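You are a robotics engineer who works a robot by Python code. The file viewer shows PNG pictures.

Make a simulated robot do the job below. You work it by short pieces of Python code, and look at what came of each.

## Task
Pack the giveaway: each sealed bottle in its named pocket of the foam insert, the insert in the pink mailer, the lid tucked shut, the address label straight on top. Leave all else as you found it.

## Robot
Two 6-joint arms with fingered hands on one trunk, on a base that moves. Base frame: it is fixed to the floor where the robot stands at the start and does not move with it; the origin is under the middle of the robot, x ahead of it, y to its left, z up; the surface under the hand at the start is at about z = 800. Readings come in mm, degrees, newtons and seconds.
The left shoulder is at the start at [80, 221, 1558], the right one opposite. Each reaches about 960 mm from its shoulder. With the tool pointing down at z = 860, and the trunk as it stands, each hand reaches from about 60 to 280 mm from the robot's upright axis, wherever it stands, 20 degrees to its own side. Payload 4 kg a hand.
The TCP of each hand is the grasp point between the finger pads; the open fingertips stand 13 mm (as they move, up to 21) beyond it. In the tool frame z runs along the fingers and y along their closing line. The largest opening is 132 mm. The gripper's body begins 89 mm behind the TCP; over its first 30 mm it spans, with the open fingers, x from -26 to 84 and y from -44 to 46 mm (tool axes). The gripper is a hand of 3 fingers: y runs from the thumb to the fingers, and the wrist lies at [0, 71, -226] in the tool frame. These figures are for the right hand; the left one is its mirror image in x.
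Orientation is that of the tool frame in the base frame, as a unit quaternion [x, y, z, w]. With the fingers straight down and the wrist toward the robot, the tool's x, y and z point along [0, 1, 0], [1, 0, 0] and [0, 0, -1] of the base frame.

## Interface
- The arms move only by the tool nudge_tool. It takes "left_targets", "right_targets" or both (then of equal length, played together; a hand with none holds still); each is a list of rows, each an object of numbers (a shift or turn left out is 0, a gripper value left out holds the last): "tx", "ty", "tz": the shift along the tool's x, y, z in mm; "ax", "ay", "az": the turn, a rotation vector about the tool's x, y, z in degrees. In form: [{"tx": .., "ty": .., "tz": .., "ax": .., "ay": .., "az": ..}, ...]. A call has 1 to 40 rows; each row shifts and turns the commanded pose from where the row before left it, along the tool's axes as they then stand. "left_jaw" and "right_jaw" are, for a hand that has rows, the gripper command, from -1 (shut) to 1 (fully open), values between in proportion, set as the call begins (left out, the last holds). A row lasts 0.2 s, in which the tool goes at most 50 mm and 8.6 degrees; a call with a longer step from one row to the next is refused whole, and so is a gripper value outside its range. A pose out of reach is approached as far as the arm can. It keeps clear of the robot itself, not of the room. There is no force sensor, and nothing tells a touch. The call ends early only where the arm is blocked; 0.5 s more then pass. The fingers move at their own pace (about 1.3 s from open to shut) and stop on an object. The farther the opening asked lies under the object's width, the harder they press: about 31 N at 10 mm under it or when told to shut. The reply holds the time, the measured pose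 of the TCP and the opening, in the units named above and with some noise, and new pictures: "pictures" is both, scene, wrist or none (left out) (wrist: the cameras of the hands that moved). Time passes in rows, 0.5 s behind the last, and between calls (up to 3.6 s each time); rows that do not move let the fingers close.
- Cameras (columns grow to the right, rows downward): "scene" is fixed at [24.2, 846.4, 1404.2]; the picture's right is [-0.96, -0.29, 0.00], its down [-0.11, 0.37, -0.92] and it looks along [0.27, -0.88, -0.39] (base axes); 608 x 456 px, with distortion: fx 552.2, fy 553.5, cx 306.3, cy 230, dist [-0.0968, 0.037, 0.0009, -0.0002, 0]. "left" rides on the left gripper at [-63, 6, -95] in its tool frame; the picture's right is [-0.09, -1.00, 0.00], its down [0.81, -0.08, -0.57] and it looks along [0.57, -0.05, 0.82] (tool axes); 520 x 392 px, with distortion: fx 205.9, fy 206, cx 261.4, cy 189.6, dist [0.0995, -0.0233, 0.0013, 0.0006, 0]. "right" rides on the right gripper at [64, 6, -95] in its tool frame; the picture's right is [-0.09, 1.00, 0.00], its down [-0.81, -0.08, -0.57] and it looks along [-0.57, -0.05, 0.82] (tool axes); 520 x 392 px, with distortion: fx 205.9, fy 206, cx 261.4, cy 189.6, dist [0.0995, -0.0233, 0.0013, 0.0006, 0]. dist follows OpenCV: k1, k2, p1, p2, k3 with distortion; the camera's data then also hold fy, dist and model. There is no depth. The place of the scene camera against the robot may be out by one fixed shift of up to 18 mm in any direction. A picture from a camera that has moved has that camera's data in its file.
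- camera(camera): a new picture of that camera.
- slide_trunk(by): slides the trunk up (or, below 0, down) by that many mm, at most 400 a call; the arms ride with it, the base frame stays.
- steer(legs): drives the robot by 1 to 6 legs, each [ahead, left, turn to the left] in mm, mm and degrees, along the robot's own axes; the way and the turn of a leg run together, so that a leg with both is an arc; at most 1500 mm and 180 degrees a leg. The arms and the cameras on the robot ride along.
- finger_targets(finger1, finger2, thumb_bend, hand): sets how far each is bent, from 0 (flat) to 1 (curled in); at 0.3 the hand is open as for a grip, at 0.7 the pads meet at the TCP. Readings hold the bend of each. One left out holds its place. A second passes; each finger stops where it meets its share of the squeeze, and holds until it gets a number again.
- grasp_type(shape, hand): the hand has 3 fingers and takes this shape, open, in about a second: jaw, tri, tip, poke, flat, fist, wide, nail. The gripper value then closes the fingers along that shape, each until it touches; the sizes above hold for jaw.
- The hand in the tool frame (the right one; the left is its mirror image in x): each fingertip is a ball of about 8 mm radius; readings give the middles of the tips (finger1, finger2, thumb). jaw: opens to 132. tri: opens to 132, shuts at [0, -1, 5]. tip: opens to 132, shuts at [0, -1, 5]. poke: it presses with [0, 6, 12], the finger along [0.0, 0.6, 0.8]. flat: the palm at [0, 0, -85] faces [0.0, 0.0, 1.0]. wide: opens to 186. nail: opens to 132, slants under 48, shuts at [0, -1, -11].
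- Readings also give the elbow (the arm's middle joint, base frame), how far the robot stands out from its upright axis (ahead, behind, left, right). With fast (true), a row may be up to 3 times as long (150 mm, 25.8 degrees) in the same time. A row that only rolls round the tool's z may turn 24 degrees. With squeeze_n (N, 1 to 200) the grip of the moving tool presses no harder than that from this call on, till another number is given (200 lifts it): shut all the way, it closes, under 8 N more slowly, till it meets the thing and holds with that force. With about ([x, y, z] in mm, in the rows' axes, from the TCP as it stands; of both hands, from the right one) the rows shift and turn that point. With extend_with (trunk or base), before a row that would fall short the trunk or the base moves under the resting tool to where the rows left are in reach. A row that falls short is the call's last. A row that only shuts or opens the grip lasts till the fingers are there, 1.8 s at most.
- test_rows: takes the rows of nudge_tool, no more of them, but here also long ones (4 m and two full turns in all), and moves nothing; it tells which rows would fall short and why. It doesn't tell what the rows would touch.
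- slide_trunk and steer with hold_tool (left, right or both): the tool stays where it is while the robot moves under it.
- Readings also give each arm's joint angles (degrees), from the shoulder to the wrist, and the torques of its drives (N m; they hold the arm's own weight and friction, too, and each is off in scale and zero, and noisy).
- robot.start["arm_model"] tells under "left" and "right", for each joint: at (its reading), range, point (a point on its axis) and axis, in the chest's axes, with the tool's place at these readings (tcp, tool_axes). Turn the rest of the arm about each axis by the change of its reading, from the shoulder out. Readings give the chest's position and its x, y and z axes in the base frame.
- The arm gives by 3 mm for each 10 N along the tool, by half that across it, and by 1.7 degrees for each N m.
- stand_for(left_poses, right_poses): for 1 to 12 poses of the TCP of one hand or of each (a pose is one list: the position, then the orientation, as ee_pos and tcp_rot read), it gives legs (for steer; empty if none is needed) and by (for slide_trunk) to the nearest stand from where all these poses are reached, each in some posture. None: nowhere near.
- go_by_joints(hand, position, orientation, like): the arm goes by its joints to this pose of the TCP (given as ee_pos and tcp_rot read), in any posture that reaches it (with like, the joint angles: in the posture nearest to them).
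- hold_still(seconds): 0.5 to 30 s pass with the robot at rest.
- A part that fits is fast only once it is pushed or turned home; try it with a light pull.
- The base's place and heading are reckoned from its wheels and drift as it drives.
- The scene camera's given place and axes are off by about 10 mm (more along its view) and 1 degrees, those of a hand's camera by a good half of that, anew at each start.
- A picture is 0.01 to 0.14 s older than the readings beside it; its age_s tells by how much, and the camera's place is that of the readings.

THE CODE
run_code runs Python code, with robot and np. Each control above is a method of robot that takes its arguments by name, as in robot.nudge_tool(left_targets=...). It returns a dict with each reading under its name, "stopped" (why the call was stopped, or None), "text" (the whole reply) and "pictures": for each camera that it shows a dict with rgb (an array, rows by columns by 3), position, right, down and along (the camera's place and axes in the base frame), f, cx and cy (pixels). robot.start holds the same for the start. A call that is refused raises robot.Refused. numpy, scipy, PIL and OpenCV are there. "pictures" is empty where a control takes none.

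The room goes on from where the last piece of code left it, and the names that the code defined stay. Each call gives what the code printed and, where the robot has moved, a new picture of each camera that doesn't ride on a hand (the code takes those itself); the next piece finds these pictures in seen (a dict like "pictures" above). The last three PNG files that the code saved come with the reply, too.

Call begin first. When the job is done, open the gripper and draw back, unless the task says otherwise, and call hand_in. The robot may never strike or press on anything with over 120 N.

Request:
begin()

```text
The code runs in /workdir/runs/start0.
time_s: 0.0
left_ee_pos: [566.0, -52.9, 970.6]
left_tcp_rot: [0.707, 0.707, 0.0, -0.001]
left_grip_width: 131.9
left_shape: jaw
left_bend: [0.3, 0.3, 0.3]
left_fingertips: [[-12.2, 73.5, 5.2], [11.4, 74.3, 4.7], [0.3, -74.5, 4.2]]
left_joint angles: [-26.3, 45.8, 0.0, 29.2, 17.7, -110.9, 27.3]
left_joint torques: [1.03, 23.76, -0.46, 4.64, -0.02, -0.54, 0.02]
left_elbow: [342.4, 89.2, 1322.1]
right_ee_pos: [600.4, -222.2, 943.0]
right_tcp_rot: [0.707, 0.707, -0.001, -0.001]
right_grip_width: 131.7
right_shape: jaw
right_bend: [0.3, 0.3, 0.3]
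right_fingertips: [[12.0, 74.4, 4.7], [-12.3, 73.8, 5.2], [-0.6, -74.9, 3.3]]
right_joint angles: [0.0, 38.8, 0.0, 37.3, 0.0, -115.9, 0.0]
right_joint torques: [-2.19, 19.98, 1.59, 6.44, 0.39, -0.61, -0.05]
right_elbow: [343.4, -218.7, 1289.3]
trunk travel left (down, up): [-811.0, 29.0]
robot x, y, heading: [-2.5, -0.9, -0.1]
stands out: [726.0, 290.0, 316.0, 294.0]
chest position: [5.8, -1.7, 1558.4]
chest axes: [[1.0, 0.0, -0.0035], [0.0, 1.0, 0.0008], [0.0035, -0.0008, 1.0]]
at 0 s; pictures: scene
```

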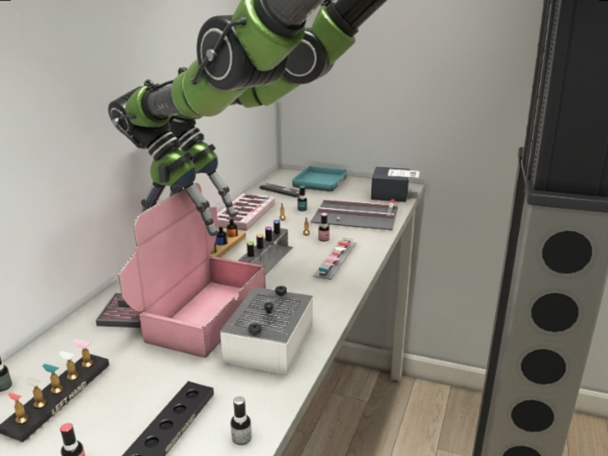

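```python
from PIL import Image
import cv2, json
print(robot.start.keys())
print(json.dumps(robot.start['arm_model'],default=str))
def save(p,name,s=2):
    im=Image.fromarray(p['rgb']); im=im.resize((im.width*s,im.height*s),Image.LANCZOS); im.save(name)
P={}
for c in ['scene','left','right']:
    r=robot.camera(camera=c); P[c]=r['pictures'][c]; save(P[c],c+'.png')
    print({k:v for k,v in P[c].items() if k!='rgb'})
```

```text
dict_keys(['stopped', 'text', 'time_s', 'left_ee_pos', 'left_tcp_rot', 'left_grip_width', 'left_shape', 'left_bend', 'left_fingertips', 'left_joint angles', 'left_joint torques', 'left_elbow', 'right_ee_pos', 'right_tcp_rot', 'right_grip_width', 'right_shape', 'right_bend', 'right_fingertips', 'right_joint angles', 'right_joint torques', 'right_elbow', 'trunk travel left (down, up)', 'robot x, y, heading', 'stands out', 'chest position', 'chest axes', 'pictures', 'arm_model'])
{"left": {"at": [-26.34, 45.83, 0.0, 29.21, 17.7, -110.92, 27.31], "range": [[-107.0, 107.0], [-66.0, 124.0], [0.0, 0.0], [2.0, 147.0], [-164.0, 164.0], [-115.0, 115.0], [-172.0, 172.0]], "point": [[74.1, 222.2, 103.8], [74.5, 222.1, 0.2], [147.1, 186.2, -77.9], [340.1, 90.8, -232.8], [426.3, 48.2, -297.4], [627.9, -51.5, -356.6], [583.2, -51.5, -410.5]], "axis": [[-0.0035, 0.0008, 1.0], [-0.4437, -0.8962, -0.0008], [0.0, 0.0, 0.0], [-0.4437, -0.8962, -0.0008], [-0.8667, 0.4288, 0.2547], [-0.3533, -0.8883, 0.2933], [0.6383, 0.0003, 0.7698]], "slides": [false, false, false, false, false, false, false], "tcp": [558.5, -51.6, -582.6], "tool_axes": [[0.0002, 1.0, -0.0005], [1.0, -0.0002, 0.0059], [0.0059, -0.0005, -1.0]]}, "right": {"at": [0.01, 38.78, 0.0, 37.28, 0.0, -115.92, 0.0], "range": [[-107.0, 107.0], [-66.0, 124.0], [0.0, 0.0], [2.0, 147.0], [-164.0, 164.0], [-115.0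, 115.0], [-172.0, 172.0]], "point": [[74.1, -219.5, 104.2], [74.5, -219.6, 0.6], [145.3, -219.7, -86.9], [339.9, -219.8, -267.1], [437.2, -219.9, -329.9], [663.1, -219.9, -385.2], [618.4, -220.0, -439.0]], "axis": [[0.0035, -0.0008, -1.0], [-0.0001, -1.0, 0.0008], [0.0, 0.0, 0.0], [-0.0001, -1.0, 0.0008], [0.9714, -0.0003, -0.2375], [-0.0001, -1.0, 0.0009], [-0.6383, -0.0006, -0.7698]], "slides": [false, false, false, false, false, false, false], "tcp": [593.7, -220.1, -611.2], "tool_axes": [[0.0001, 1.0, -0.0009], [1.0, -0.0001, 0.0058], [0.0058, -0.0009, -1.0]]}}
{'position': array([  24.2,  846.4, 1404.2]), 'right': array([-0.9561, -0.293 ,  0.    ]), 'down': array([-0.1139,  0.3715, -0.9214]), 'along': array([ 0.27  , -0.881 , -0.3886]), 'f': 552.2, 'cx': 306.3, 'cy': 230.0, 'fy': 553.5, 'dist': array([-0.0968,  0.037 ,  0.0009, -0.0002,  0.    ]), 'model': 'radial', 'age_s': 0.094}
{'position': array([ 571.2, -116.4, 1067.9]), 'right': array([-9.957e-01, -9.280e-02, -2.000e-04]), 'down': array([-0.0759,  0.8136,  0.5763]), 'along': array([-0.0534,  0.5739, -0.8172]), 'f': 205.9, 'cx': 261.4, 'cy': 189.6, 'fy': 206.0, 'dist': array([ 0.0995, -0.0233,  0.0013,  0.0006,  0.    ]), 'model': 'radial', 'age_s': 0.025}
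{'position': array([ 605.4, -157.7, 1036.6]), 'right': array([ 9.958e-01, -9.200e-02,  1.000e-04]), 'down': array([-0.0753, -0.8153,  0.5742]), 'along': array([-0.0527, -0.5717, -0.8187]), 'f': 205.9, 'cx': 261.4, 'cy': 189.6, 'fy': 206.0, 'dist': array([ 0.0995, -0.0233,  0.0013,  0.0006,  0.    ]), 'model': 'radial', 'age_s': 0.027}
at 0 s; pictures: scene.png, left.png, right.png
```

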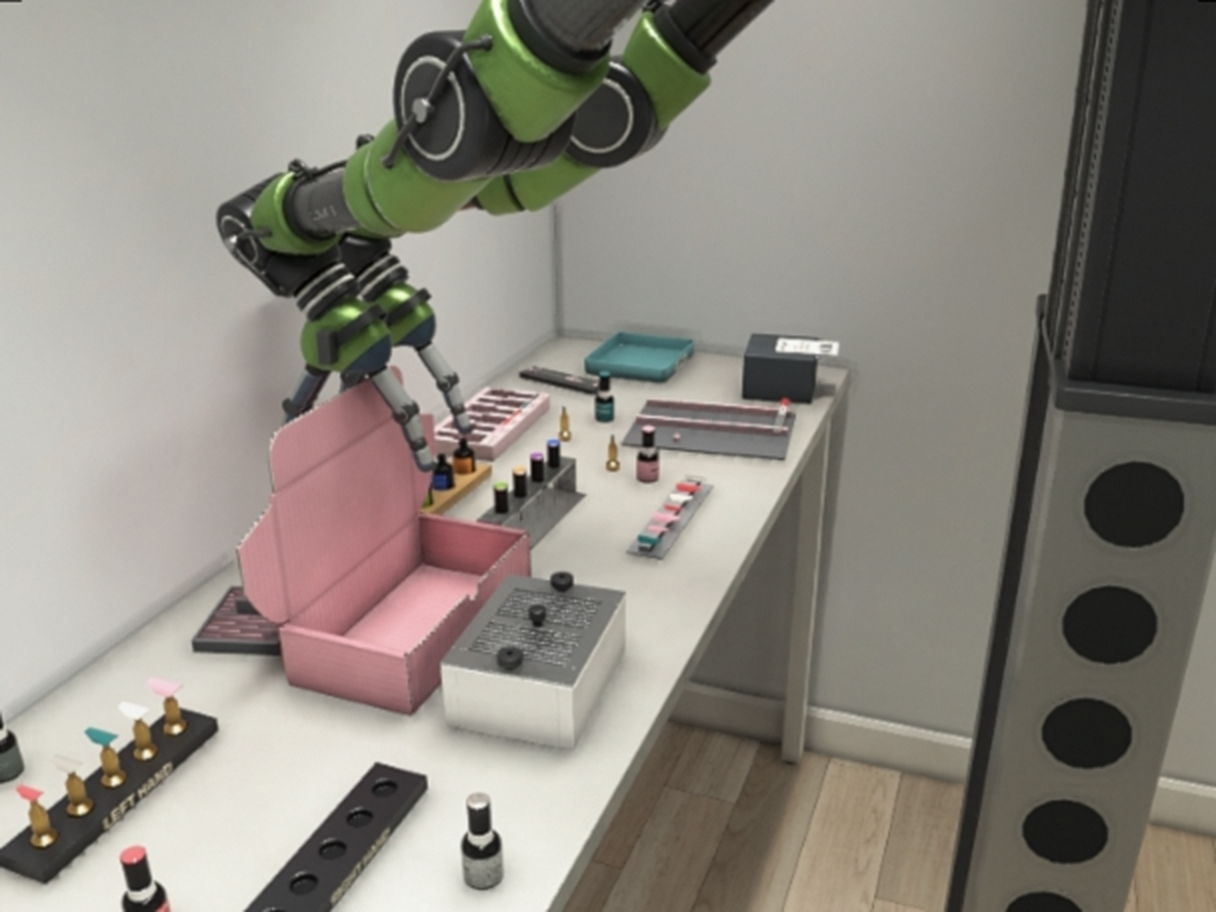

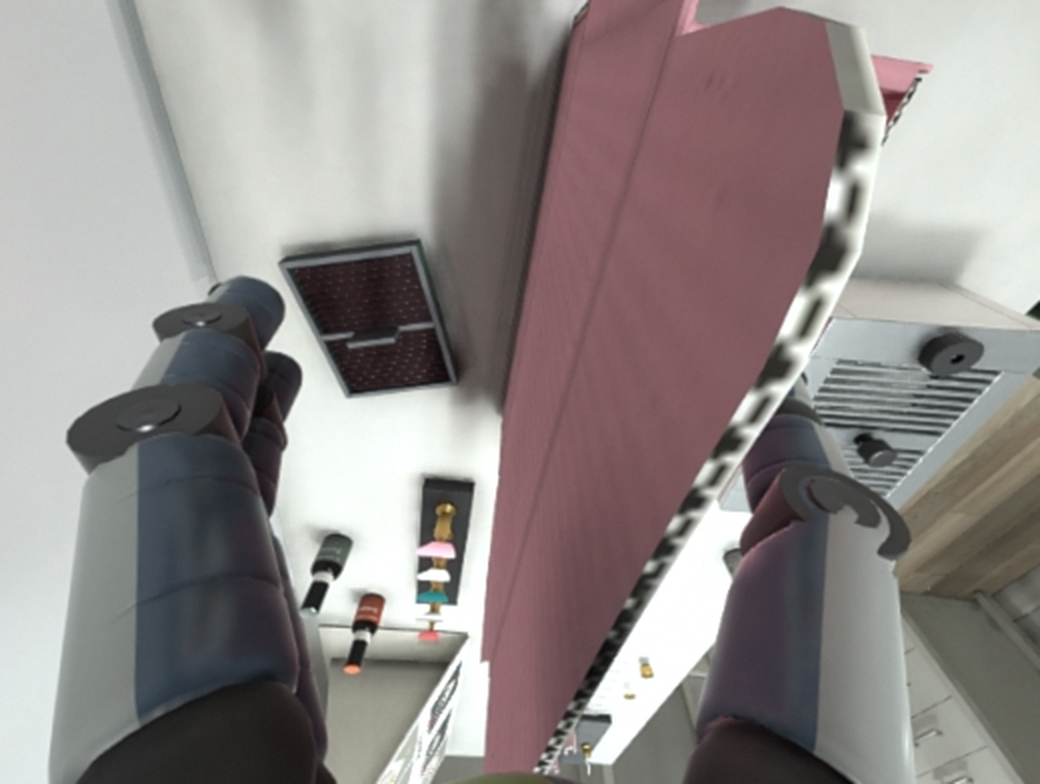

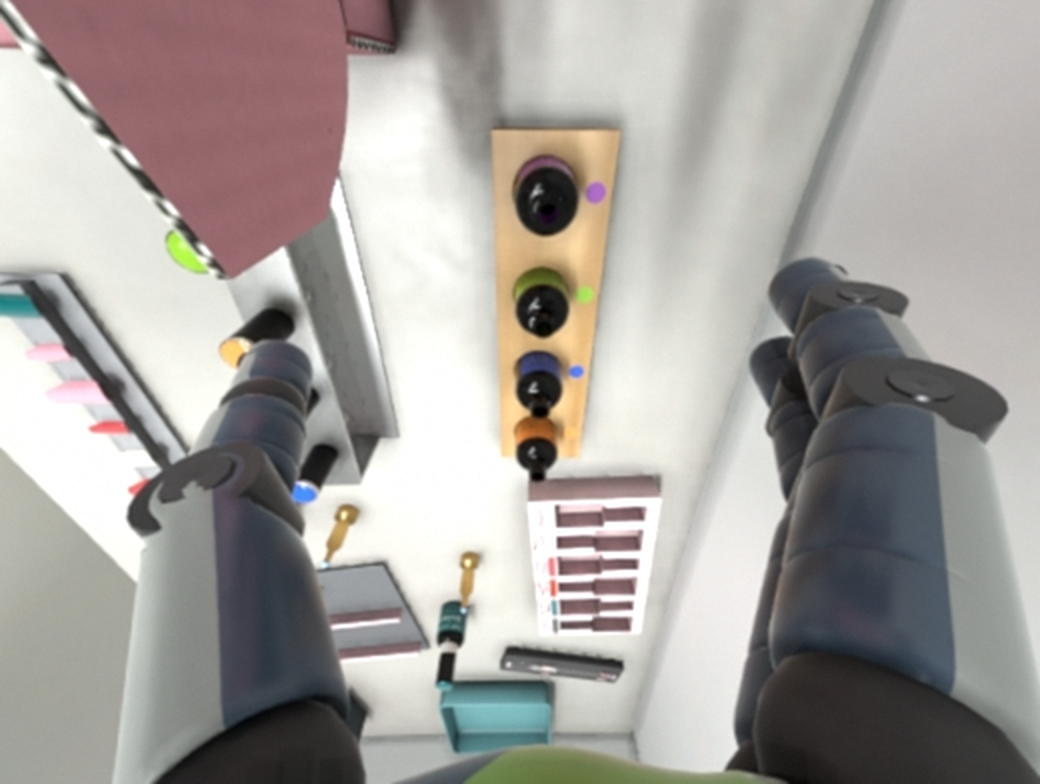

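```python
from scipy.spatial.transform import Rotation as Rot
from scipy.optimize import least_squares
np.set_printoptions(precision=1,suppress=True,linewidth=160)
AM=robot.start['arm_model']
S=dict(robot.start)
def upd(r):
    for k,v in r.items():
        if k not in('pictures',): S[k]=v
    return r
def fk_chest(h,q,all=False):
    m=AM[h]; R=np.eye(3); t=np.zeros(3); pts=[]
    for i in range(7):
        ax=np.array(m['axis'][i]); p=np.array(m['point'][i])
        pts.append(R@p+t)
        if np.linalg.norm(ax)<.1: continue
        Ri=Rot.from_rotvec(ax/np.linalg.norm(ax)*np.radians(q[i]-m['at'][i])).as_matrix()
        t=t+R@(p-Ri@p); R=R@Ri
    T=np.array(m['tool_axes']).T
    u,s,vt=np.linalg.svd(T); T=u@vt
    if all: return R@np.array(m['tcp'])+t, R@T, np.array(pts)
    return R@np.array(m['tcp'])+t, R@T
def chest():
    return np.array(S['chest position']), np.array(S['chest axes']).T
def fk(h,q,ch=None):
    c,C=ch if ch else chest(); p,R=fk_chest(h,q); return c+C@p, C@R
def pose(h):
    return np.array(S[h+'_ee_pos'],float), Rot.from_quat(S[h+'_tcp_rot']).as_matrix()
IDX=[0,1,3,4,5,6]
def ik(h,p,R,q0=None,ch=None):
    q0=np.array(S[h+'_joint angles'] if q0 is None else q0,float)
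    rg=np.array(AM[h]['range'])[IDX]
    def f(x):
        q=np.zeros(7); q[IDX]=x; pp,RR=fk(h,q,ch)
        return np.r_[pp-p, 300*Rot.from_matrix(RR@R.T).as_rotvec()]
    x0=np.clip(q0[IDX],rg[:,0]+.01,rg[:,1]-.01)
    s=least_squares(f,x0,bounds=(rg[:,0],rg[:,1]),max_nfev=60)
    q=np.zeros(7); q[IDX]=s.x
    return q,np.linalg.norm(s.fun)
def ik_all(h,p,R,ch=None):
    out=[]
    for j5 in(-120,0,120):
      for j6 in(-60,60):
        for j7 in(-100,100):
            q,e=ik(h,p,R,[0,30,0,60,j5,j6,j7],ch)
            if e<1 and not any(np.abs(q-o).max()<2 for o in out): out.append(q)
    return out
for h in('left','right'):
    print(fk(h,S[h+'_joint angles'])[0],pose(h)[0])
def undist(P,uv):
    K=np.array([[P['f'],0,P['cx']],[0,P.get('fy',P['f']),P['cy']],[0,0,1]])
    uv=np.array(uv,float).reshape(-1,1,2)
    return cv2.undistortPointsIter(uv,K,np.array(P['dist']),None,None,(3,50,1e-9)).reshape(-1,2)
def ray(P,uv):
    x,y=undist(P,uv)[0]; d=P['right']*x+P['down']*y+P['along']; return np.array(P['position']),d/np.linalg.norm(d)
def onz(P,uv,z):
    o,d=ray(P,uv); return o+d*(z-o[2])/d[2]
def proj(P,X):
    X=np.atleast_2d(np.array(X,float))-P['position']
    z=X@P['along']; x=X@P['right']/z; y=X@P['down']/z
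    k1,k2,p1,p2,k3=P['dist']; r2=x*x+y*y; rad=1+k1*r2+k2*r2*r2+k3*r2**3
    xd=x*rad+2*p1*x*y+p2*(r2+2*x*x); yd=y*rad+p1*(r2+2*y*y)+2*p2*x*y
    return np.c_[xd*P['f']+P['cx'],yd*P.get('fy',P['f'])+P['cy']]
def tri(*obs):
    A=np.zeros((3,3)); b=np.zeros(3); rs=[ray(P,uv) for P,uv in obs]
    for o,d in rs:
        M=np.eye(3)-np.outer(d,d); A+=M; b+=M@o
    X=np.linalg.solve(A,b)
    return X,[round(float(np.linalg.norm(np.cross(X-o,d))),1) for o,d in rs]
sc=P['scene']
for n,uv in dict(boxFL=(412,712),boxBL=(290,684),pinkb=(648,478),tealb=(604,418),silver=(482,880),insert1=(490,460),insert2=(548,410),blackbox=(812,400),deskcorner=(848,372),deskedge=(560,890),wallcorner=(560,334),wall=(0,700),dustFL=(572,745),green=(5,775)).items():
    print(n,onz(sc,(uv[0]/2,uv[1]/2),800))
print(tri((sc,(395/2,368/2)),(P['right'],(230/2,275/2))))
```

```text
[562.2 -52.4 973.4] [566.  -52.9 970.6]
[ 597.8 -221.2  945.2] [ 600.4 -222.2  943. ]
boxFL [446.1  98.9 800. ]
boxBL [578.2  94.2 800. ]
pinkb [ 379.8 -477.6  800. ]
tealb [ 505.6 -679.   800. ]
silver [301.4 274.8 800. ]
insert1 [ 609.2 -472.8  800. ]
insert2 [ 600.8 -687.2  800. ]
blackbox [ 208.  -857.2  800. ]
deskcorner [  166.6 -1021.3   800. ]
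deskedge [242.4 266.9 800. ]
wallcorner [  724.4 -1091.4   800. ]
wall [828.9 205.5 800. ]
dustFL [289.9 100.8 800. ]
green [739.2 291.7 800. ]
(array([ 588.7, -167.6, 1026.8]), [9.1, 9.1])
at 0 s; pictures: none, as the robot has not moved
```

```python
def rows_between(p0,R0,p1,R1,step=30,astep=6,n=None):
    rv=Rot.from_matrix(R0.T@R1).as_rotvec(); ang=np.degrees(np.linalg.norm(rv))
    if n is None: n=max(1,int(np.ceil(np.linalg.norm(p1-p0)/step)),int(np.ceil(ang/astep)))
    rows=[];poses=[];R=R0
    for i in range(n):
        d=R.T@((p1-p0)/n); a=np.degrees(rv/n)
        rows.append(dict(tx=float(d[0]),ty=float(d[1]),tz=float(d[2]),ax=float(a[0]),ay=float(a[1]),az=float(a[2])))
        R=R@Rot.from_rotvec(rv/n).as_matrix(); poses.append((p0+(p1-p0)*(i+1)/n,R))
    return rows,poses
def plan(h,wps,step=30,astep=6,start=None):
    p,R=start if start else pose(h); rows=[];poses=[]
    for w in wps:
        p1=p if w[0] is None else np.array(w[0],float); R1=R if w[1] is None else w[1]
        r,ps=rows_between(p,R,p1,R1,w[2] if len(w)>2 else step,w[3] if len(w)>3 else astep); rows+=r;poses+=ps;p,R=p1,R1
    return rows,poses
def check(h,poses,q=None,ch=None,verbose=False):
    q=np.array(S[h+'_joint angles'] if q is None else q); worst=0;jump=0
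    for p,R in poses:
        q2,e=ik(h,p,R,q,ch); jump=max(jump,np.abs(q2-q).max()); q=q2; worst=max(worst,e)
        if verbose: print(p,q,round(e,1))
    return worst,jump,q
def rep(h):
    p,R=pose(h); print(h,'p',p,'z',np.round(R[:,2],2).tolist(),'y',np.round(R[:,1],2).tolist(),'w',S[h+'_grip_width'],'q',S[h+'_joint angles'])
def move(h,wps,step=30,astep=6,force=False,quiet=False,**kw):
    rows,poses=plan(h,wps,step,astep)
    w,j,q=check(h,poses)
    if (w>6 or j>35) and not force:
        print('NOT MOVED: ik err',w,'jump',j,q); raise RuntimeError('ik')
    for i in range(0,len(rows),40):
        r=upd(robot.nudge_tool(**{h+'_targets':rows[i:i+40]},**kw))
        if r['stopped']: print('STOPPED',r['stopped'],r['text'][:400]); rep(h); raise RuntimeError('stopped')
    if not quiet: rep(h)
    return r
def Rz(a): return Rot.from_euler('z',a,degrees=True).as_matrix()
def Ry(a): return Rot.from_euler('y',a,degrees=True).as_matrix()
def Rx(a): return Rot.from_euler('x',a,degrees=True).as_matrix()
DOWN=np.array([[0,1,0],[1,0,0],[0,0,-1.]]).T
def ori(yaw=0,pitch=0,roll=0):
    # pitch>0: fingers swing ahead (toward tool y); yaw about vertical; roll about tool z
    return Rz(yaw)@Ry(-pitch)@DOWN@Rz(roll)
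for h in('left','right'):
    p,R=pose(h)
    rows,ps=plan(h,[(p+[0,0,60],ori(0,8)),(p+[0,0,150],ori(0,22))])
    print(h,check(h,ps,verbose=True))
    print(robot.test_rows(**{h+'_targets':rows})['text'])
```

```text
[ 566.   -52.9 1000.6] [ -26.9   41.9    0.    41.    17.1 -115.    29.9] 9.0
[ 566.   -52.9 1030.6] [ -27.8   40.5    0.    46.7   16.  -115.    31.9] 30.0
[ 566.   -52.9 1060.6] [ -29.    35.6    0.    58.7   14.5 -115.    34.2] 47.3
[ 566.   -52.9 1090.6] [ -30.2   30.1    0.    71.6   12.5 -115.    35.8] 59.2
[ 566.   -52.9 1120.6] [ -31.3   26.1    0.    81.9   10.1 -115.    36.6] 66.8
left (np.float64(66.830615802493), np.float64(12.918680279531316), array([ -31.3,   26.1,    0. ,   81.9,   10.1, -115. ,   36.6]))
left hand would fall short: row 1, 2, 3, 4, 5 (row 1: joint 5 at its end (1 is at the shoulder); short by 16.0 mm and 2.0 degrees; no clear posture reaches the last pose from here; it does with the tool turned by [0.0, -30.0, 0.0] degrees about the base axes; with extend_with the robot looks for a place from which the rows are in reach)
left fingertips at the last pose, as now bent (base frame): [[633.0, -64.0, 1146.0], [633.0, -40.0, 1146.0], [495.0, -52.0, 1091.0]]
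[ 600.4 -222.2  973. ] [   0.1   39.4    0.    38.8   -0.1 -115.    -0.1] 23.4
[ 600.4 -222.2 1003. ] [   0.1   36.4    0.    47.    -0.1 -115.    -0.1] 46.5
[ 600.4 -222.2 1033. ] [   0.1   26.9    0.    66.2   -0.  -115.    -0.1] 62.9
[ 600.4 -222.2 1063. ] [   0.1   20.3    0.    80.6   -0.  -115.    -0.1] 70.8
[ 600.4 -222.2 1093. ] [   0.1   16.3    0.    90.9   -0.  -115.    -0.1] 74.1
right (np.float64(74.13271807673796), np.float64(19.222021448984805), array([   0.1,   16.3,    0. ,   90.9,   -0. , -115. ,   -0.1]))
right hand would fall short: row 1, 2, 3, 4, 5 (row 1: joint 5 at its end (1 is at the shoulder); short by 30.0 mm and 4.0 degrees; no clear posture reaches the last pose from here; it does with the tool turned by [20.0, -21.0, 8.0] degrees about the base axes; with extend_with the robot looks for a place from which the rows are in reach)
right fingertips at the last pose, as now bent (base frame): [[669.0, -209.0, 1117.0], [669.0, -233.0, 1117.0], [530.0, -221.0, 1062.0]]
at 0 s; pictures: scene
```

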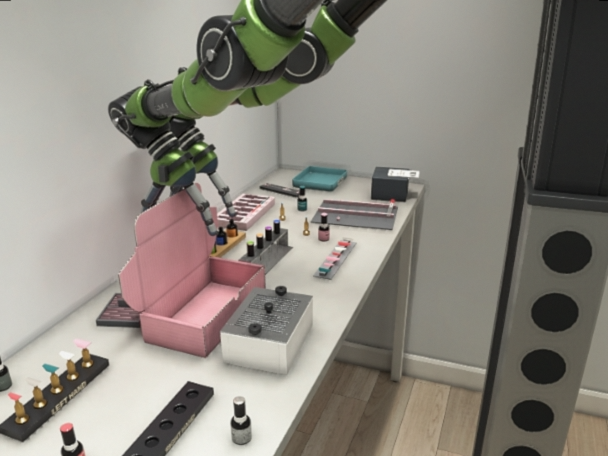

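```python
def crop(p,box,name,s=5):
    x0,y0,x1,y1=box
    im=Image.fromarray(p['rgb']).crop(box); im=im.resize((im.width*s,im.height*s),Image.BICUBIC); im.save(name)
crop(sc,(100,150,330,390),'c1.png',5)
print(onz(P['right'],(395/2,52/2),800), onz(P['left'],(503/2,412/2),800))
for n,uv in dict(topL=(272/2,436/2),topR=(378/2,375/2),creaseL=(277/2,490/2),hingeL=(283/2,625/2)).items():
    o,d=ray(sc,uv)
    print(n,[o+d*(y-o[1])/d[1] for y in (95,-110)])
for h in('left','right'):
    p,R=pose(h)
    for dz in(30,60,100,150):
        for pit in range(0,70,3):
            q,e=ik(h,p+[0,0,dz],ori(0,pit))
            if e<.5: print(h,dz,pit,q);break
```

```text
[ 550.7 -144.3  800. ] [567.2 106.9 800. ]
topL [array([ 560.9,   95. , 1057.3]), array([ 707.4, -110. ,  962.7])]
topR [array([ 452.5,   95. , 1122.6]), array([ 569.4, -110. , 1045.8])]
creaseL [array([ 562.9,   95. , 1006.2]), array([ 709.8, -110. ,  897.6])]
hingeL [array([576. ,  95. , 866.5]), array([ 726.6, -110. ,  719.8])]
left 30 15 [ -28.9   30.4    0.    63.    13.  -115.    32.2]
left 60 27 [ -31.5   22.9    0.    79.4    7.3 -113.3   33.7]
left 100 36 [ -33.7   19.     0.    90.5    2.4 -112.8   34.5]
left 150 45 [ -36.    16.5    0.   100.4   -3.2 -112.7   34.7]
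right 30 21 [   0.1   19.6    0.    75.3   -0.  -113.8   -0.1]
right 60 27 [   0.1   15.7    0.    85.4   -0.  -114.1   -0.1]
right 100 33 [   0.1   12.7    0.    95.3   -0.  -115.    -0.1]
right 150 42 [   0.1    9.1    0.   106.5    0.  -113.6   -0.1]
at 0 s; pictures: c1.png
```

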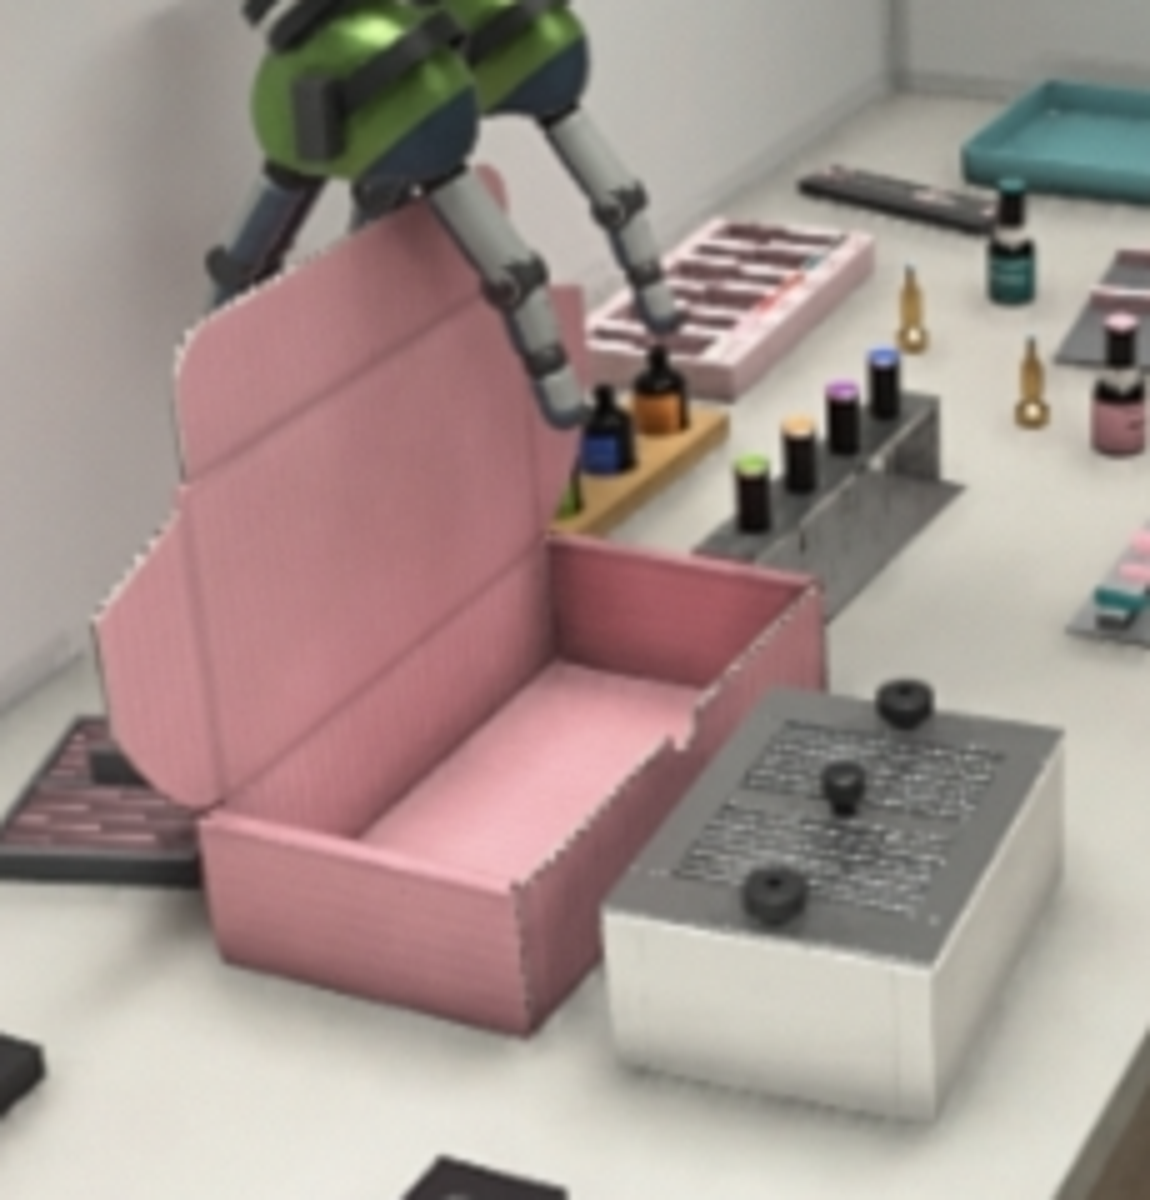

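```python
upd(robot.slide_trunk(by=28)); rep('left'); rep('right')
p,R=pose('right')
move('right',[(p+[0,-15,3],ori(0,10)),(p+[0,-40,30],ori(0,24)),(p+[-10,-70,70],ori(0,33)),(p+[-20,-100,130],ori(0,45))])
p,R=pose('left')
move('left',[(p+[0,0,8],ori(0,10)),(p+[0,0,30],ori(0,20)),(p+[0,0,60],ori(0,29)),(p+[0,0,100],ori(0,38)),(p+[0,0,150],ori(0,48))])
def snap(c,name=None,s=2):
    r=robot.camera(camera=c); upd(r); p=r['pictures'][c]
    if name: save(p,name+'.png',s); P[name]=p
    return p
snap('left','l1');snap('right','r1')
```

```text
left p [564.1 -53.7 999. ] z [-0.0, 0.0, -1.0] y [1.0, 0.0, -0.0] w 131.9 q [-26.4, 45.9, 0.0, 29.0, 17.7, -110.9, 27.3]
right p [ 600.3 -221.9  971.2] z [-0.0, 0.0, -1.0] y [1.0, 0.0, -0.0] w 131.7 q [0.0, 38.9, 0.0, 37.1, 0.0, -116.0, 0.0]
right p [ 601.1 -223.2  969.6] z [0.02, -0.0, -1.0] y [1.0, 0.0, 0.02] w 131.7 q [0.1, 37.6, 0.0, 39.7, -0.2, -116.2, -0.1]
left p [ 563.   -51.8 1150.7] z [0.74, -0.0, -0.67] y [0.67, -0.0, 0.74] w 131.9 q [-36.9, 14.3, 0.0, 103.1, -5.0, -110.9, 34.7]
at 4 s; pictures: scene, l1.png, r1.png
```

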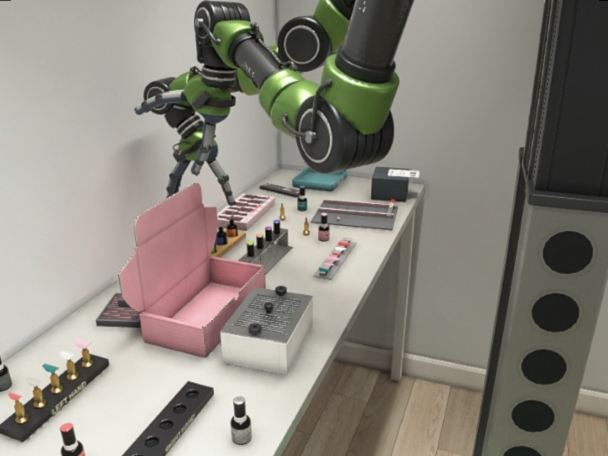

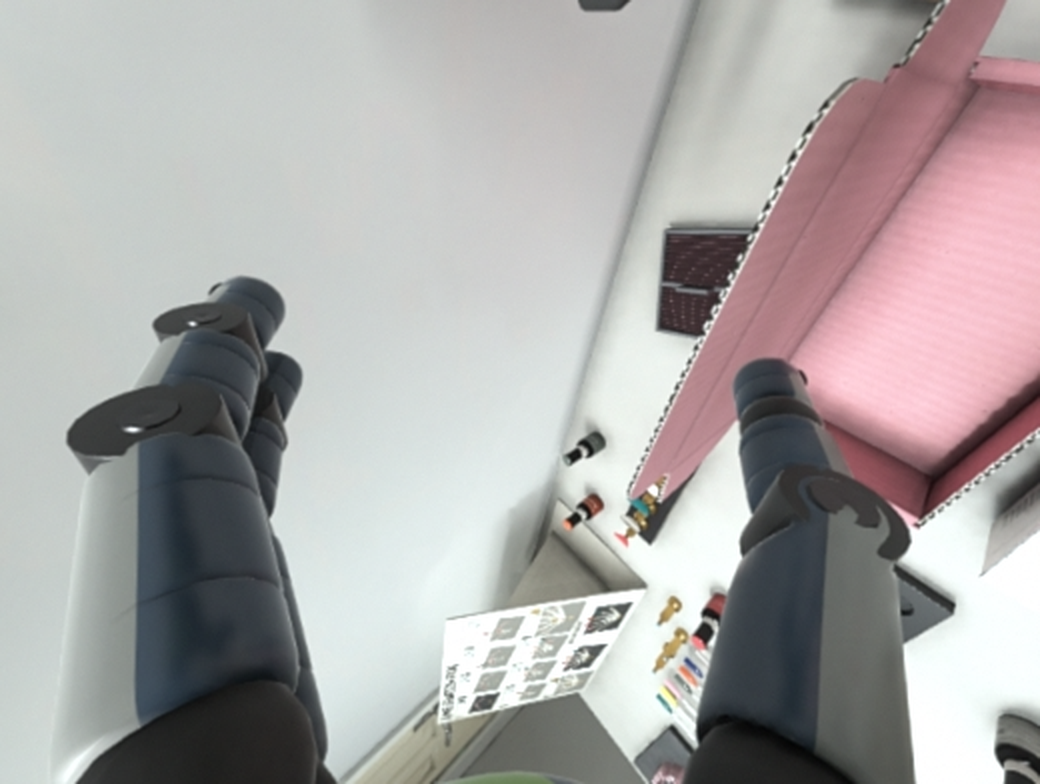

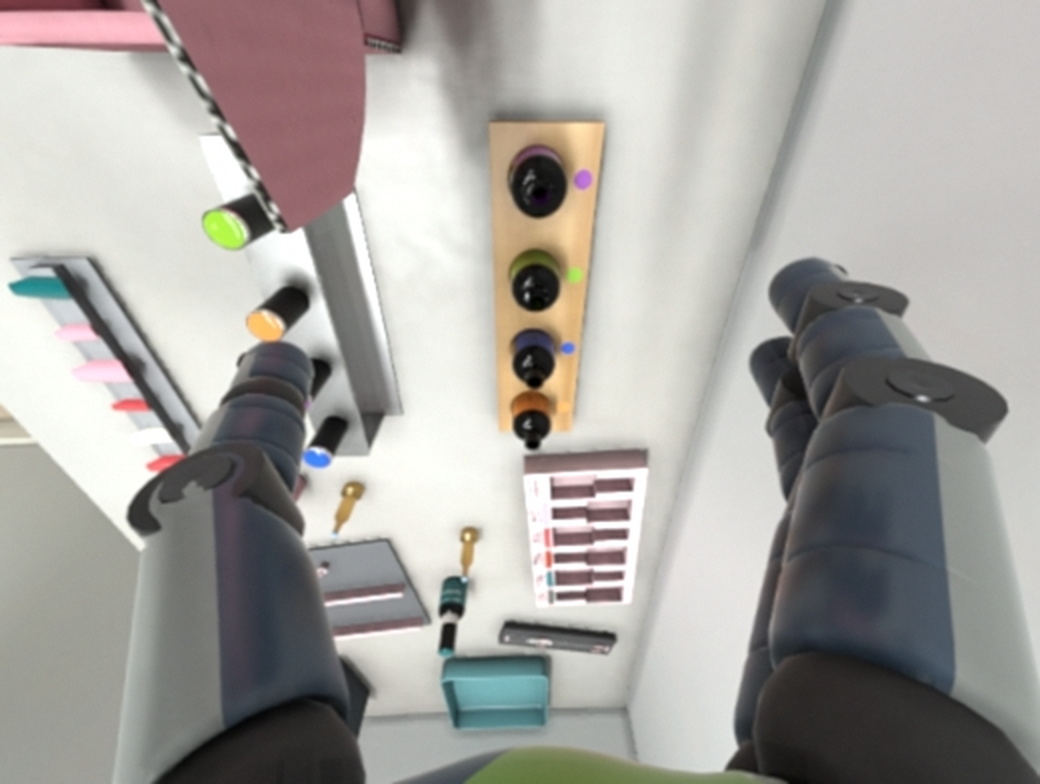

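```python
p,R=pose('right')
for wps in ([(p+[0,-10,-3],ori(0,8)),(p+[0,-25,10],ori(0,20)),(p+[0,-40,30],ori(0,27)),(p+[-10,-70,70],ori(0,36)),(p+[-20,-100,130],ori(0,47))],):
    rows,ps=plan('right',wps,astep=8)
    print(check('right',ps,verbose=True))
    t=robot.test_rows(right_targets=rows);print(t['text'], t.keys())
```

```text
[ 601.  -233.   966.8] [   1.2   31.5    0.    50.2   -0.7 -113.7   -1.3] 0.0
[ 601.  -240.5  973.3] [   2.1   25.8    0.    61.    -1.  -112.9   -2.2] 0.0
[ 601.  -248.   979.8] [   3.    21.1    0.    69.5   -1.1 -110.6   -3.2] 0.0
[ 601.  -263.   999.8] [   5.    16.2    0.    79.4   -1.2 -108.6   -5.2] 0.0
[ 596.  -278.  1019.8] [   7.1   12.8    0.    86.8   -1.1 -108.    -7.3] 0.0
[ 591.  -293.  1039.8] [   9.3    9.8    0.    93.2   -0.7 -107.    -9.5] 0.0
[ 587.7 -303.  1059.8] [  11.1    7.8    0.    98.3   -0.1 -106.4  -11.1] 0.0
[ 584.3 -313.  1079.8] [  12.9    6.     0.   102.8    0.8 -105.6  -12.6] 0.0
[ 581.  -323.  1099.8] [  14.8    4.4    0.   107.     1.8 -104.7  -14.2] 0.0
(np.float64(1.2321098055823098e-11), np.float64(10.957137596429561), array([  14.8,    4.4,    0. ,  107. ,    1.8, -104.7,  -14.2]))
every row is in reach
right fingertips at the last pose, as now bent (base frame): [[633.0, -311.0, 1152.0], [633.0, -335.0, 1152.0], [531.0, -323.0, 1044.0]] dict_keys(['stopped', 'text', 'every row is in reach', 'right fingertips at the last pose, as now bent (base frame)', 'pictures'])
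at 4 s; pictures: scene
```

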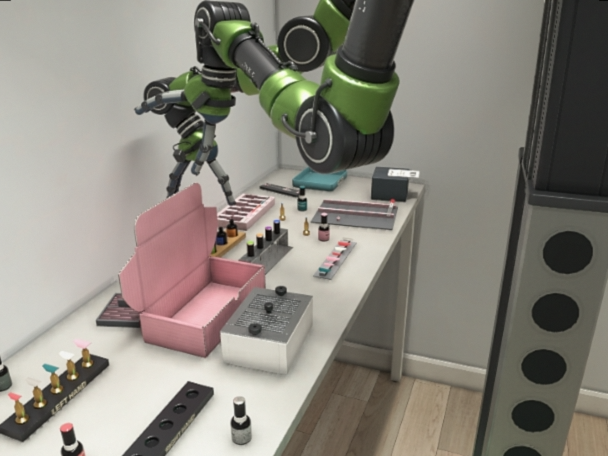

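```python
def move(h,wps,step=30,astep=6,force=False,quiet=False,tol=8,test=True,**kw):
    rows,poses=plan(h,wps,step,astep)
    if not force:
        w,j,q=check(h,poses)
        if (w>3 or j>35):
            print('NOT MOVED: ik err',w,'jump',j,q); raise RuntimeError('ik')
    if test and len(rows)<=40:
        t=robot.test_rows(**{h+'_targets':rows})
        if 'every row is in reach' not in t['text']:
            print('NOT MOVED',t['text']); raise RuntimeError('test')
    for i in range(0,len(rows),40):
        r=upd(robot.nudge_tool(**{h+'_targets':rows[i:i+40]},**kw))
        if r['stopped'] or 'short' in r['text']: print('STOPPED',r['stopped'],r['text'][:500]); rep(h); raise RuntimeError('stopped')
    p,R=pose(h); e=np.linalg.norm(p-poses[-1][0])
    if not quiet: rep(h)
    if e>tol: print('OFF TARGET',p-poses[-1][0]); raise RuntimeError('off')
    return r
r=move('right',wps,astep=8); print(r['text'])
snap('right','r1');
```

```text
right p [ 579.8 -322.5 1101.3] z [0.73, -0.0, -0.68] y [0.68, -0.0, 0.73] w 131.7 q [14.8, 3.8, 0.0, 108.4, 1.8, -105.3, -14.0]
time_s: 7.4
left_ee_pos: [562.5, -52.2, 1150.9]
left_tcp_rot: [0.648, 0.645, 0.287, 0.288]
left_grip_width: 131.9
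left_shape: jaw
left_bend: [0.3, 0.3, 0.3]
left_fingertips: [[-12.2, 73.5, 5.2], [11.4, 74.3, 4.7], [0.3, -74.5, 4.2]]
left_joint angles: [-36.9, 14.3, 0.0, 103.1, -5.1, -110.7, 34.6]
left_joint torques: [1.23, 16.17, -0.45, 5.47, -0.4, 0.24, 0.01]
left_elbow: [181.0, 144.5, 1229.9]
right_ee_pos: [579.8, -322.5, 1101.3]
right_tcp_rot: [0.649, 0.648, 0.282, 0.283]
right_grip_width: 131.7
right_shape: jaw
right_bend: [0.3, 0.3, 0.3]
right_fingertips: [[12.0, 74.4, 4.7], [-12.3, 73.8, 5.2], [-0.6, -74.9, 3.3]]
right_joint angles: [14.8, 3.8, 0.0, 108.4, 1.8, -105.3, -14.0]
right_joint torques: [-2.66, 9.51, 2.32, 8.05, 0.49, 0.24, -0.09]
right_elbow: [141.0, -235.7, 1216.5]
right joints allow a turn about the tool's z of: [180.0, -150.0]
trunk travel left (down, up): [-839.0, 1.0]
robot x, y, heading: [-2.5, -0.9, -0.1]
stands out: [645.0, 290.0, 320.0, 369.0]
chest position: [3.2, -1.9, 1586.2]
chest axes: [[1.0, 0.0, -0.002], [0.0, 1.0, 0.0009], [0.002, -0.0009, 1.0]]
at 7 s; pictures: scene, r1.png
```

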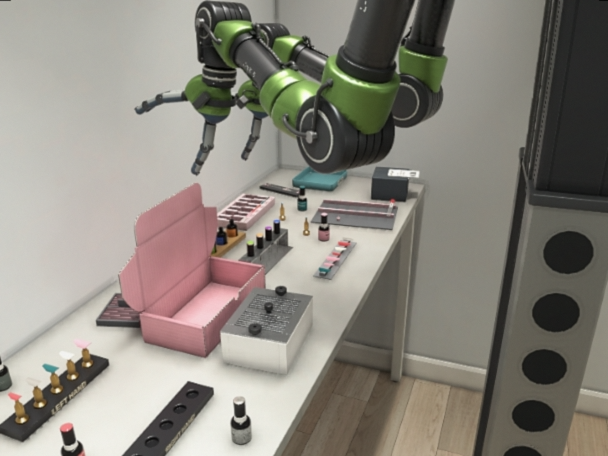

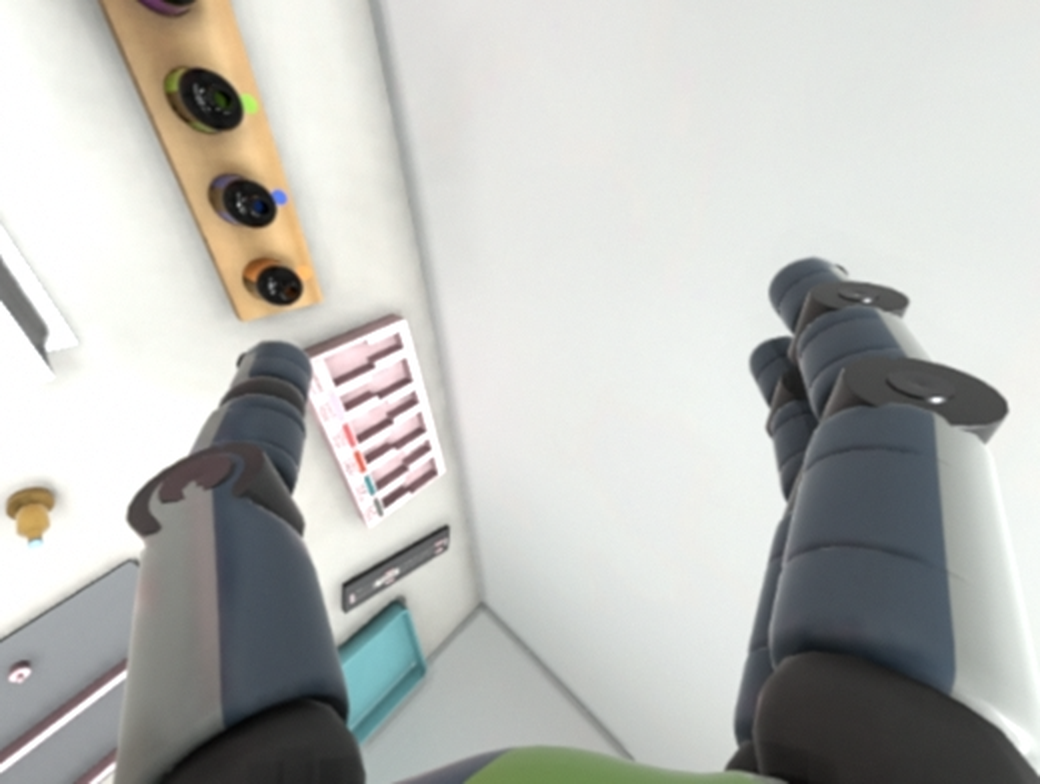

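```python
def O(h,heading=0,tilt=0,roll=0):
    return Rz(heading)@Ry(-tilt)@Rz(-90 if h=='right' else 90)@DOWN@Rz(roll)
for h,pp in(('right',[560,-450,1000]),('right',[600,-550,1000]),('right',[400,-700,1050]),('right',[640,-300,830]),('left',[500,300,1080]),('left',[500,600,1080])):
    for tilt in(0,35,75):
        print(h,pp,tilt,[q for q in ik_all(h,np.array(pp,float),O(h,0,tilt))])
```

```text
right [560, -450, 1000] 0 [array([  31.8,   31.5,    0. ,   54.5, -145.3,  106.6, -117.8]), array([  31.9,   31.6,    0. ,   54.4,   34.7, -106.6,   62.2])]
right [560, -450, 1000] 35 [array([  40.3,   12.9,    0. ,   75.8, -129.1,   93.9, -142.1]), array([ 40.4,  13. ,   0. ,  75.8,  50.9, -93.9,  37.9])]
right [560, -450, 1000] 75 [array([  48.6,    9. ,    0. ,   58.9, -100.5,   85.3,  168.2]), array([ 48.6,   9. ,   0. ,  58.8,  79.5, -85.3, -11.9])]
right [600, -550, 1000] 0 []
right [600, -550, 1000] 35 [array([  45.5,   32.2,    0. ,   46.4, -130.2,   91.3, -153.3]), array([ 45.5,  32.2,   0. ,  46.3,  49.8, -91.3,  26.7])]
right [600, -550, 1000] 75 []
right [400, -700, 1050] 0 []
right [400, -700, 1050] 35 [array([  70.7,   34.5,    0. ,   51. , -136.6,  114.3, -165.7]), array([  70.7,   34.6,    0. ,   51. ,   43.4, -114.3,   14.3])]
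right [400, -700, 1050] 75 []
right [640, -300, 830] 0 []
right [640, -300, 830] 35 []
right [640, -300, 830] 75 []
left [500, 300, 1080] 0 []
left [500, 300, 1080] 35 [array([  27.2,   -7.4,    0. ,  112.9, -129.2,   94.3, -120.9]), array([ 27.2,  -7.4,   0. , 112.9,  50.7, -94.3,  59.1])]
left [500, 300, 1080] 75 [array([ 36.4, -18.2,   0. , 101.1,  79.9, -76.3,   5.2])]
left [500, 600, 1080] 0 []
left [500, 600, 1080] 35 [array([  57. ,   25. ,    0. ,   71.6, -129.4,  111.8, -146.7]), array([  57. ,   25. ,    0. ,   71.6,   50.6, -111.8,   33.3])]
left [500, 600, 1080] 75 [array([  65.7,   20.8,    0. ,   56.6,   74.8, -103.3,   -6.2])]
at 7 s; pictures: none, as the robot has not moved
```

```python
move('right',[([560,-400,1090],O('right',0,40))]); snap('right','r2')
move('right',[([640,-540,1040],O('right',0,35))]); snap('right','r3')
move('left',[([520,100,1160],O('left',0,42))]); snap('left','l2');
```

```text
right p [ 558.6 -400.  1089.9] z [0.64, 0.01, -0.77] y [0.01, -1.0, -0.0] w 131.7 q [36.9, 5.7, 0.0, 98.7, 54.9, -98.3, 49.3]
right p [ 641.2 -541.6 1039.9] z [0.57, -0.0, -0.82] y [-0.0, -1.0, 0.0] w 131.7 q [42.2, 34.2, 0.0, 50.5, 50.5, -92.5, 33.5]
left p [ 521.2   98.  1161.1] z [0.67, 0.01, -0.74] y [-0.01, 1.0, 0.0] w 131.9 q [-10.3, -10.6, 0.0, 127.0, 34.4, -72.0, 87.5]
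at 17 s; pictures: scene, r2.png, r3.png, l2.png
```

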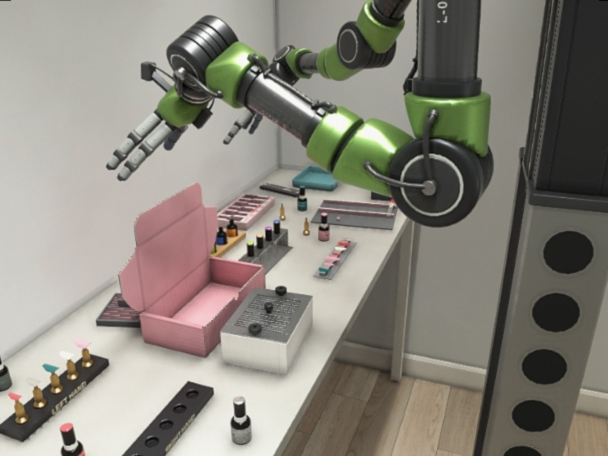

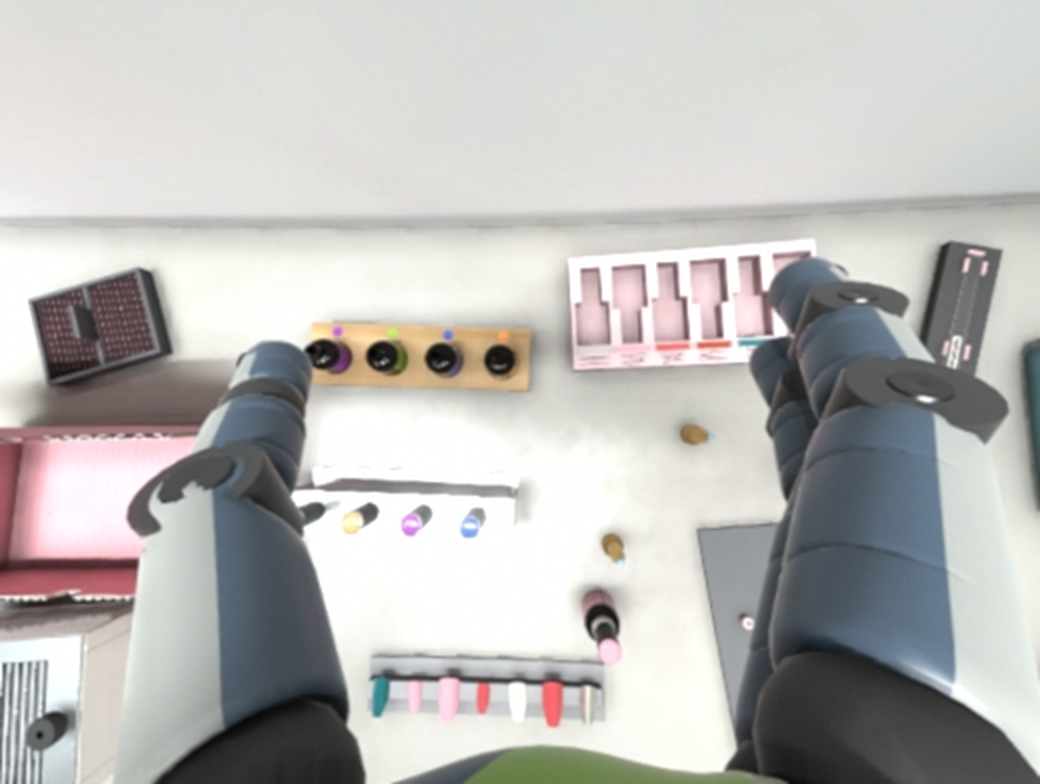

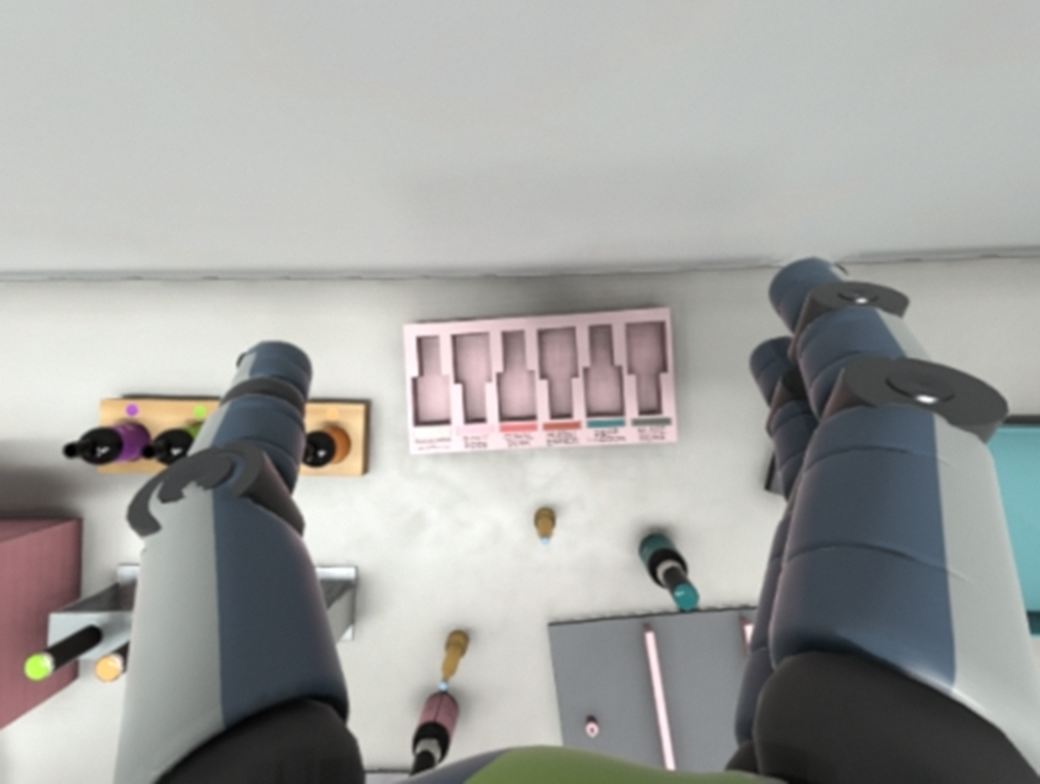

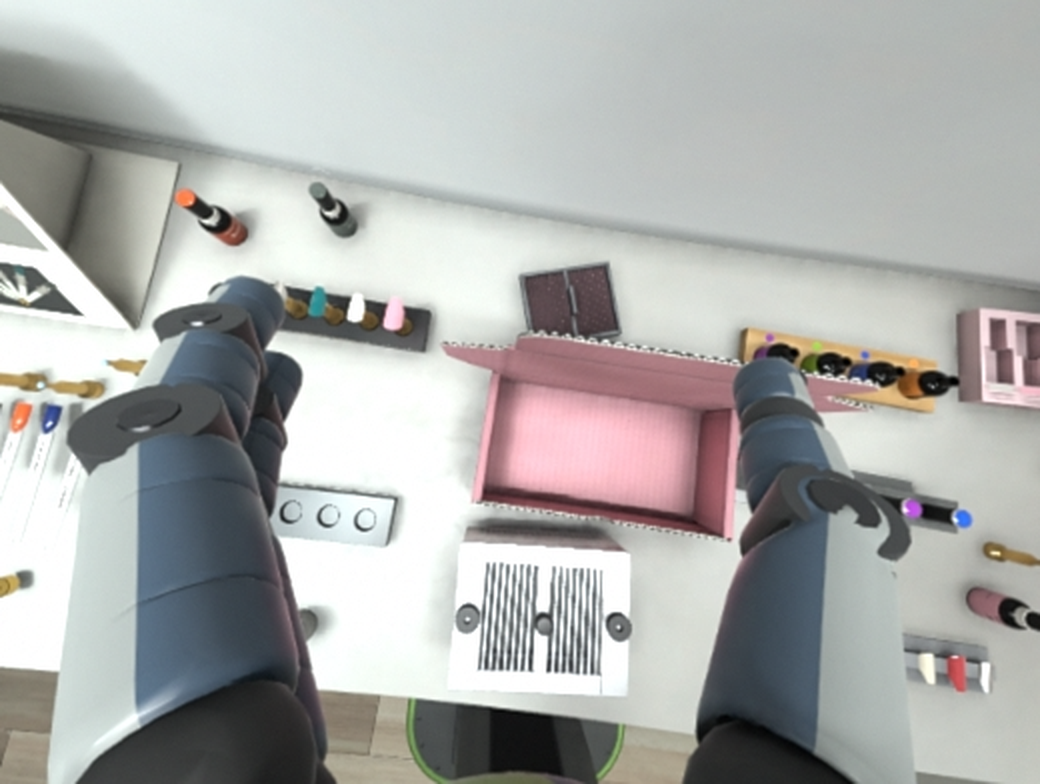

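```python
move('left',[([500,330,1100],O('left',0,38))]); snap('left','l3')
move('left',[([480,560,1120],O('left',10,38))]); snap('left','l4')
move('right',[([380,-720,1060],O('right',-30,38))]); snap('right','r4');
```

```text
left p [ 500.9  330.8 1099. ] z [0.61, -0.01, -0.79] y [0.01, 1.0, -0.0] w 131.9 q [33.1, -6.3, 0.0, 114.0, 53.9, -98.3, 55.5]
left p [ 479.1  559.6 1121.6] z [0.61, 0.11, -0.79] y [-0.17, 0.98, 0.0] w 131.9 q [57.1, 12.7, 0.0, 95.9, 56.0, -109.5, 48.3]
right p [ 379.3 -718.5 1061.7] z [0.53, -0.31, -0.79] y [-0.5, -0.87, 0.0] w 131.7 q [73.8, 20.1, 0.0, 75.1, 53.1, -99.1, 39.0]
at 25 s; pictures: scene, l3.png, l4.png, r4.png
```

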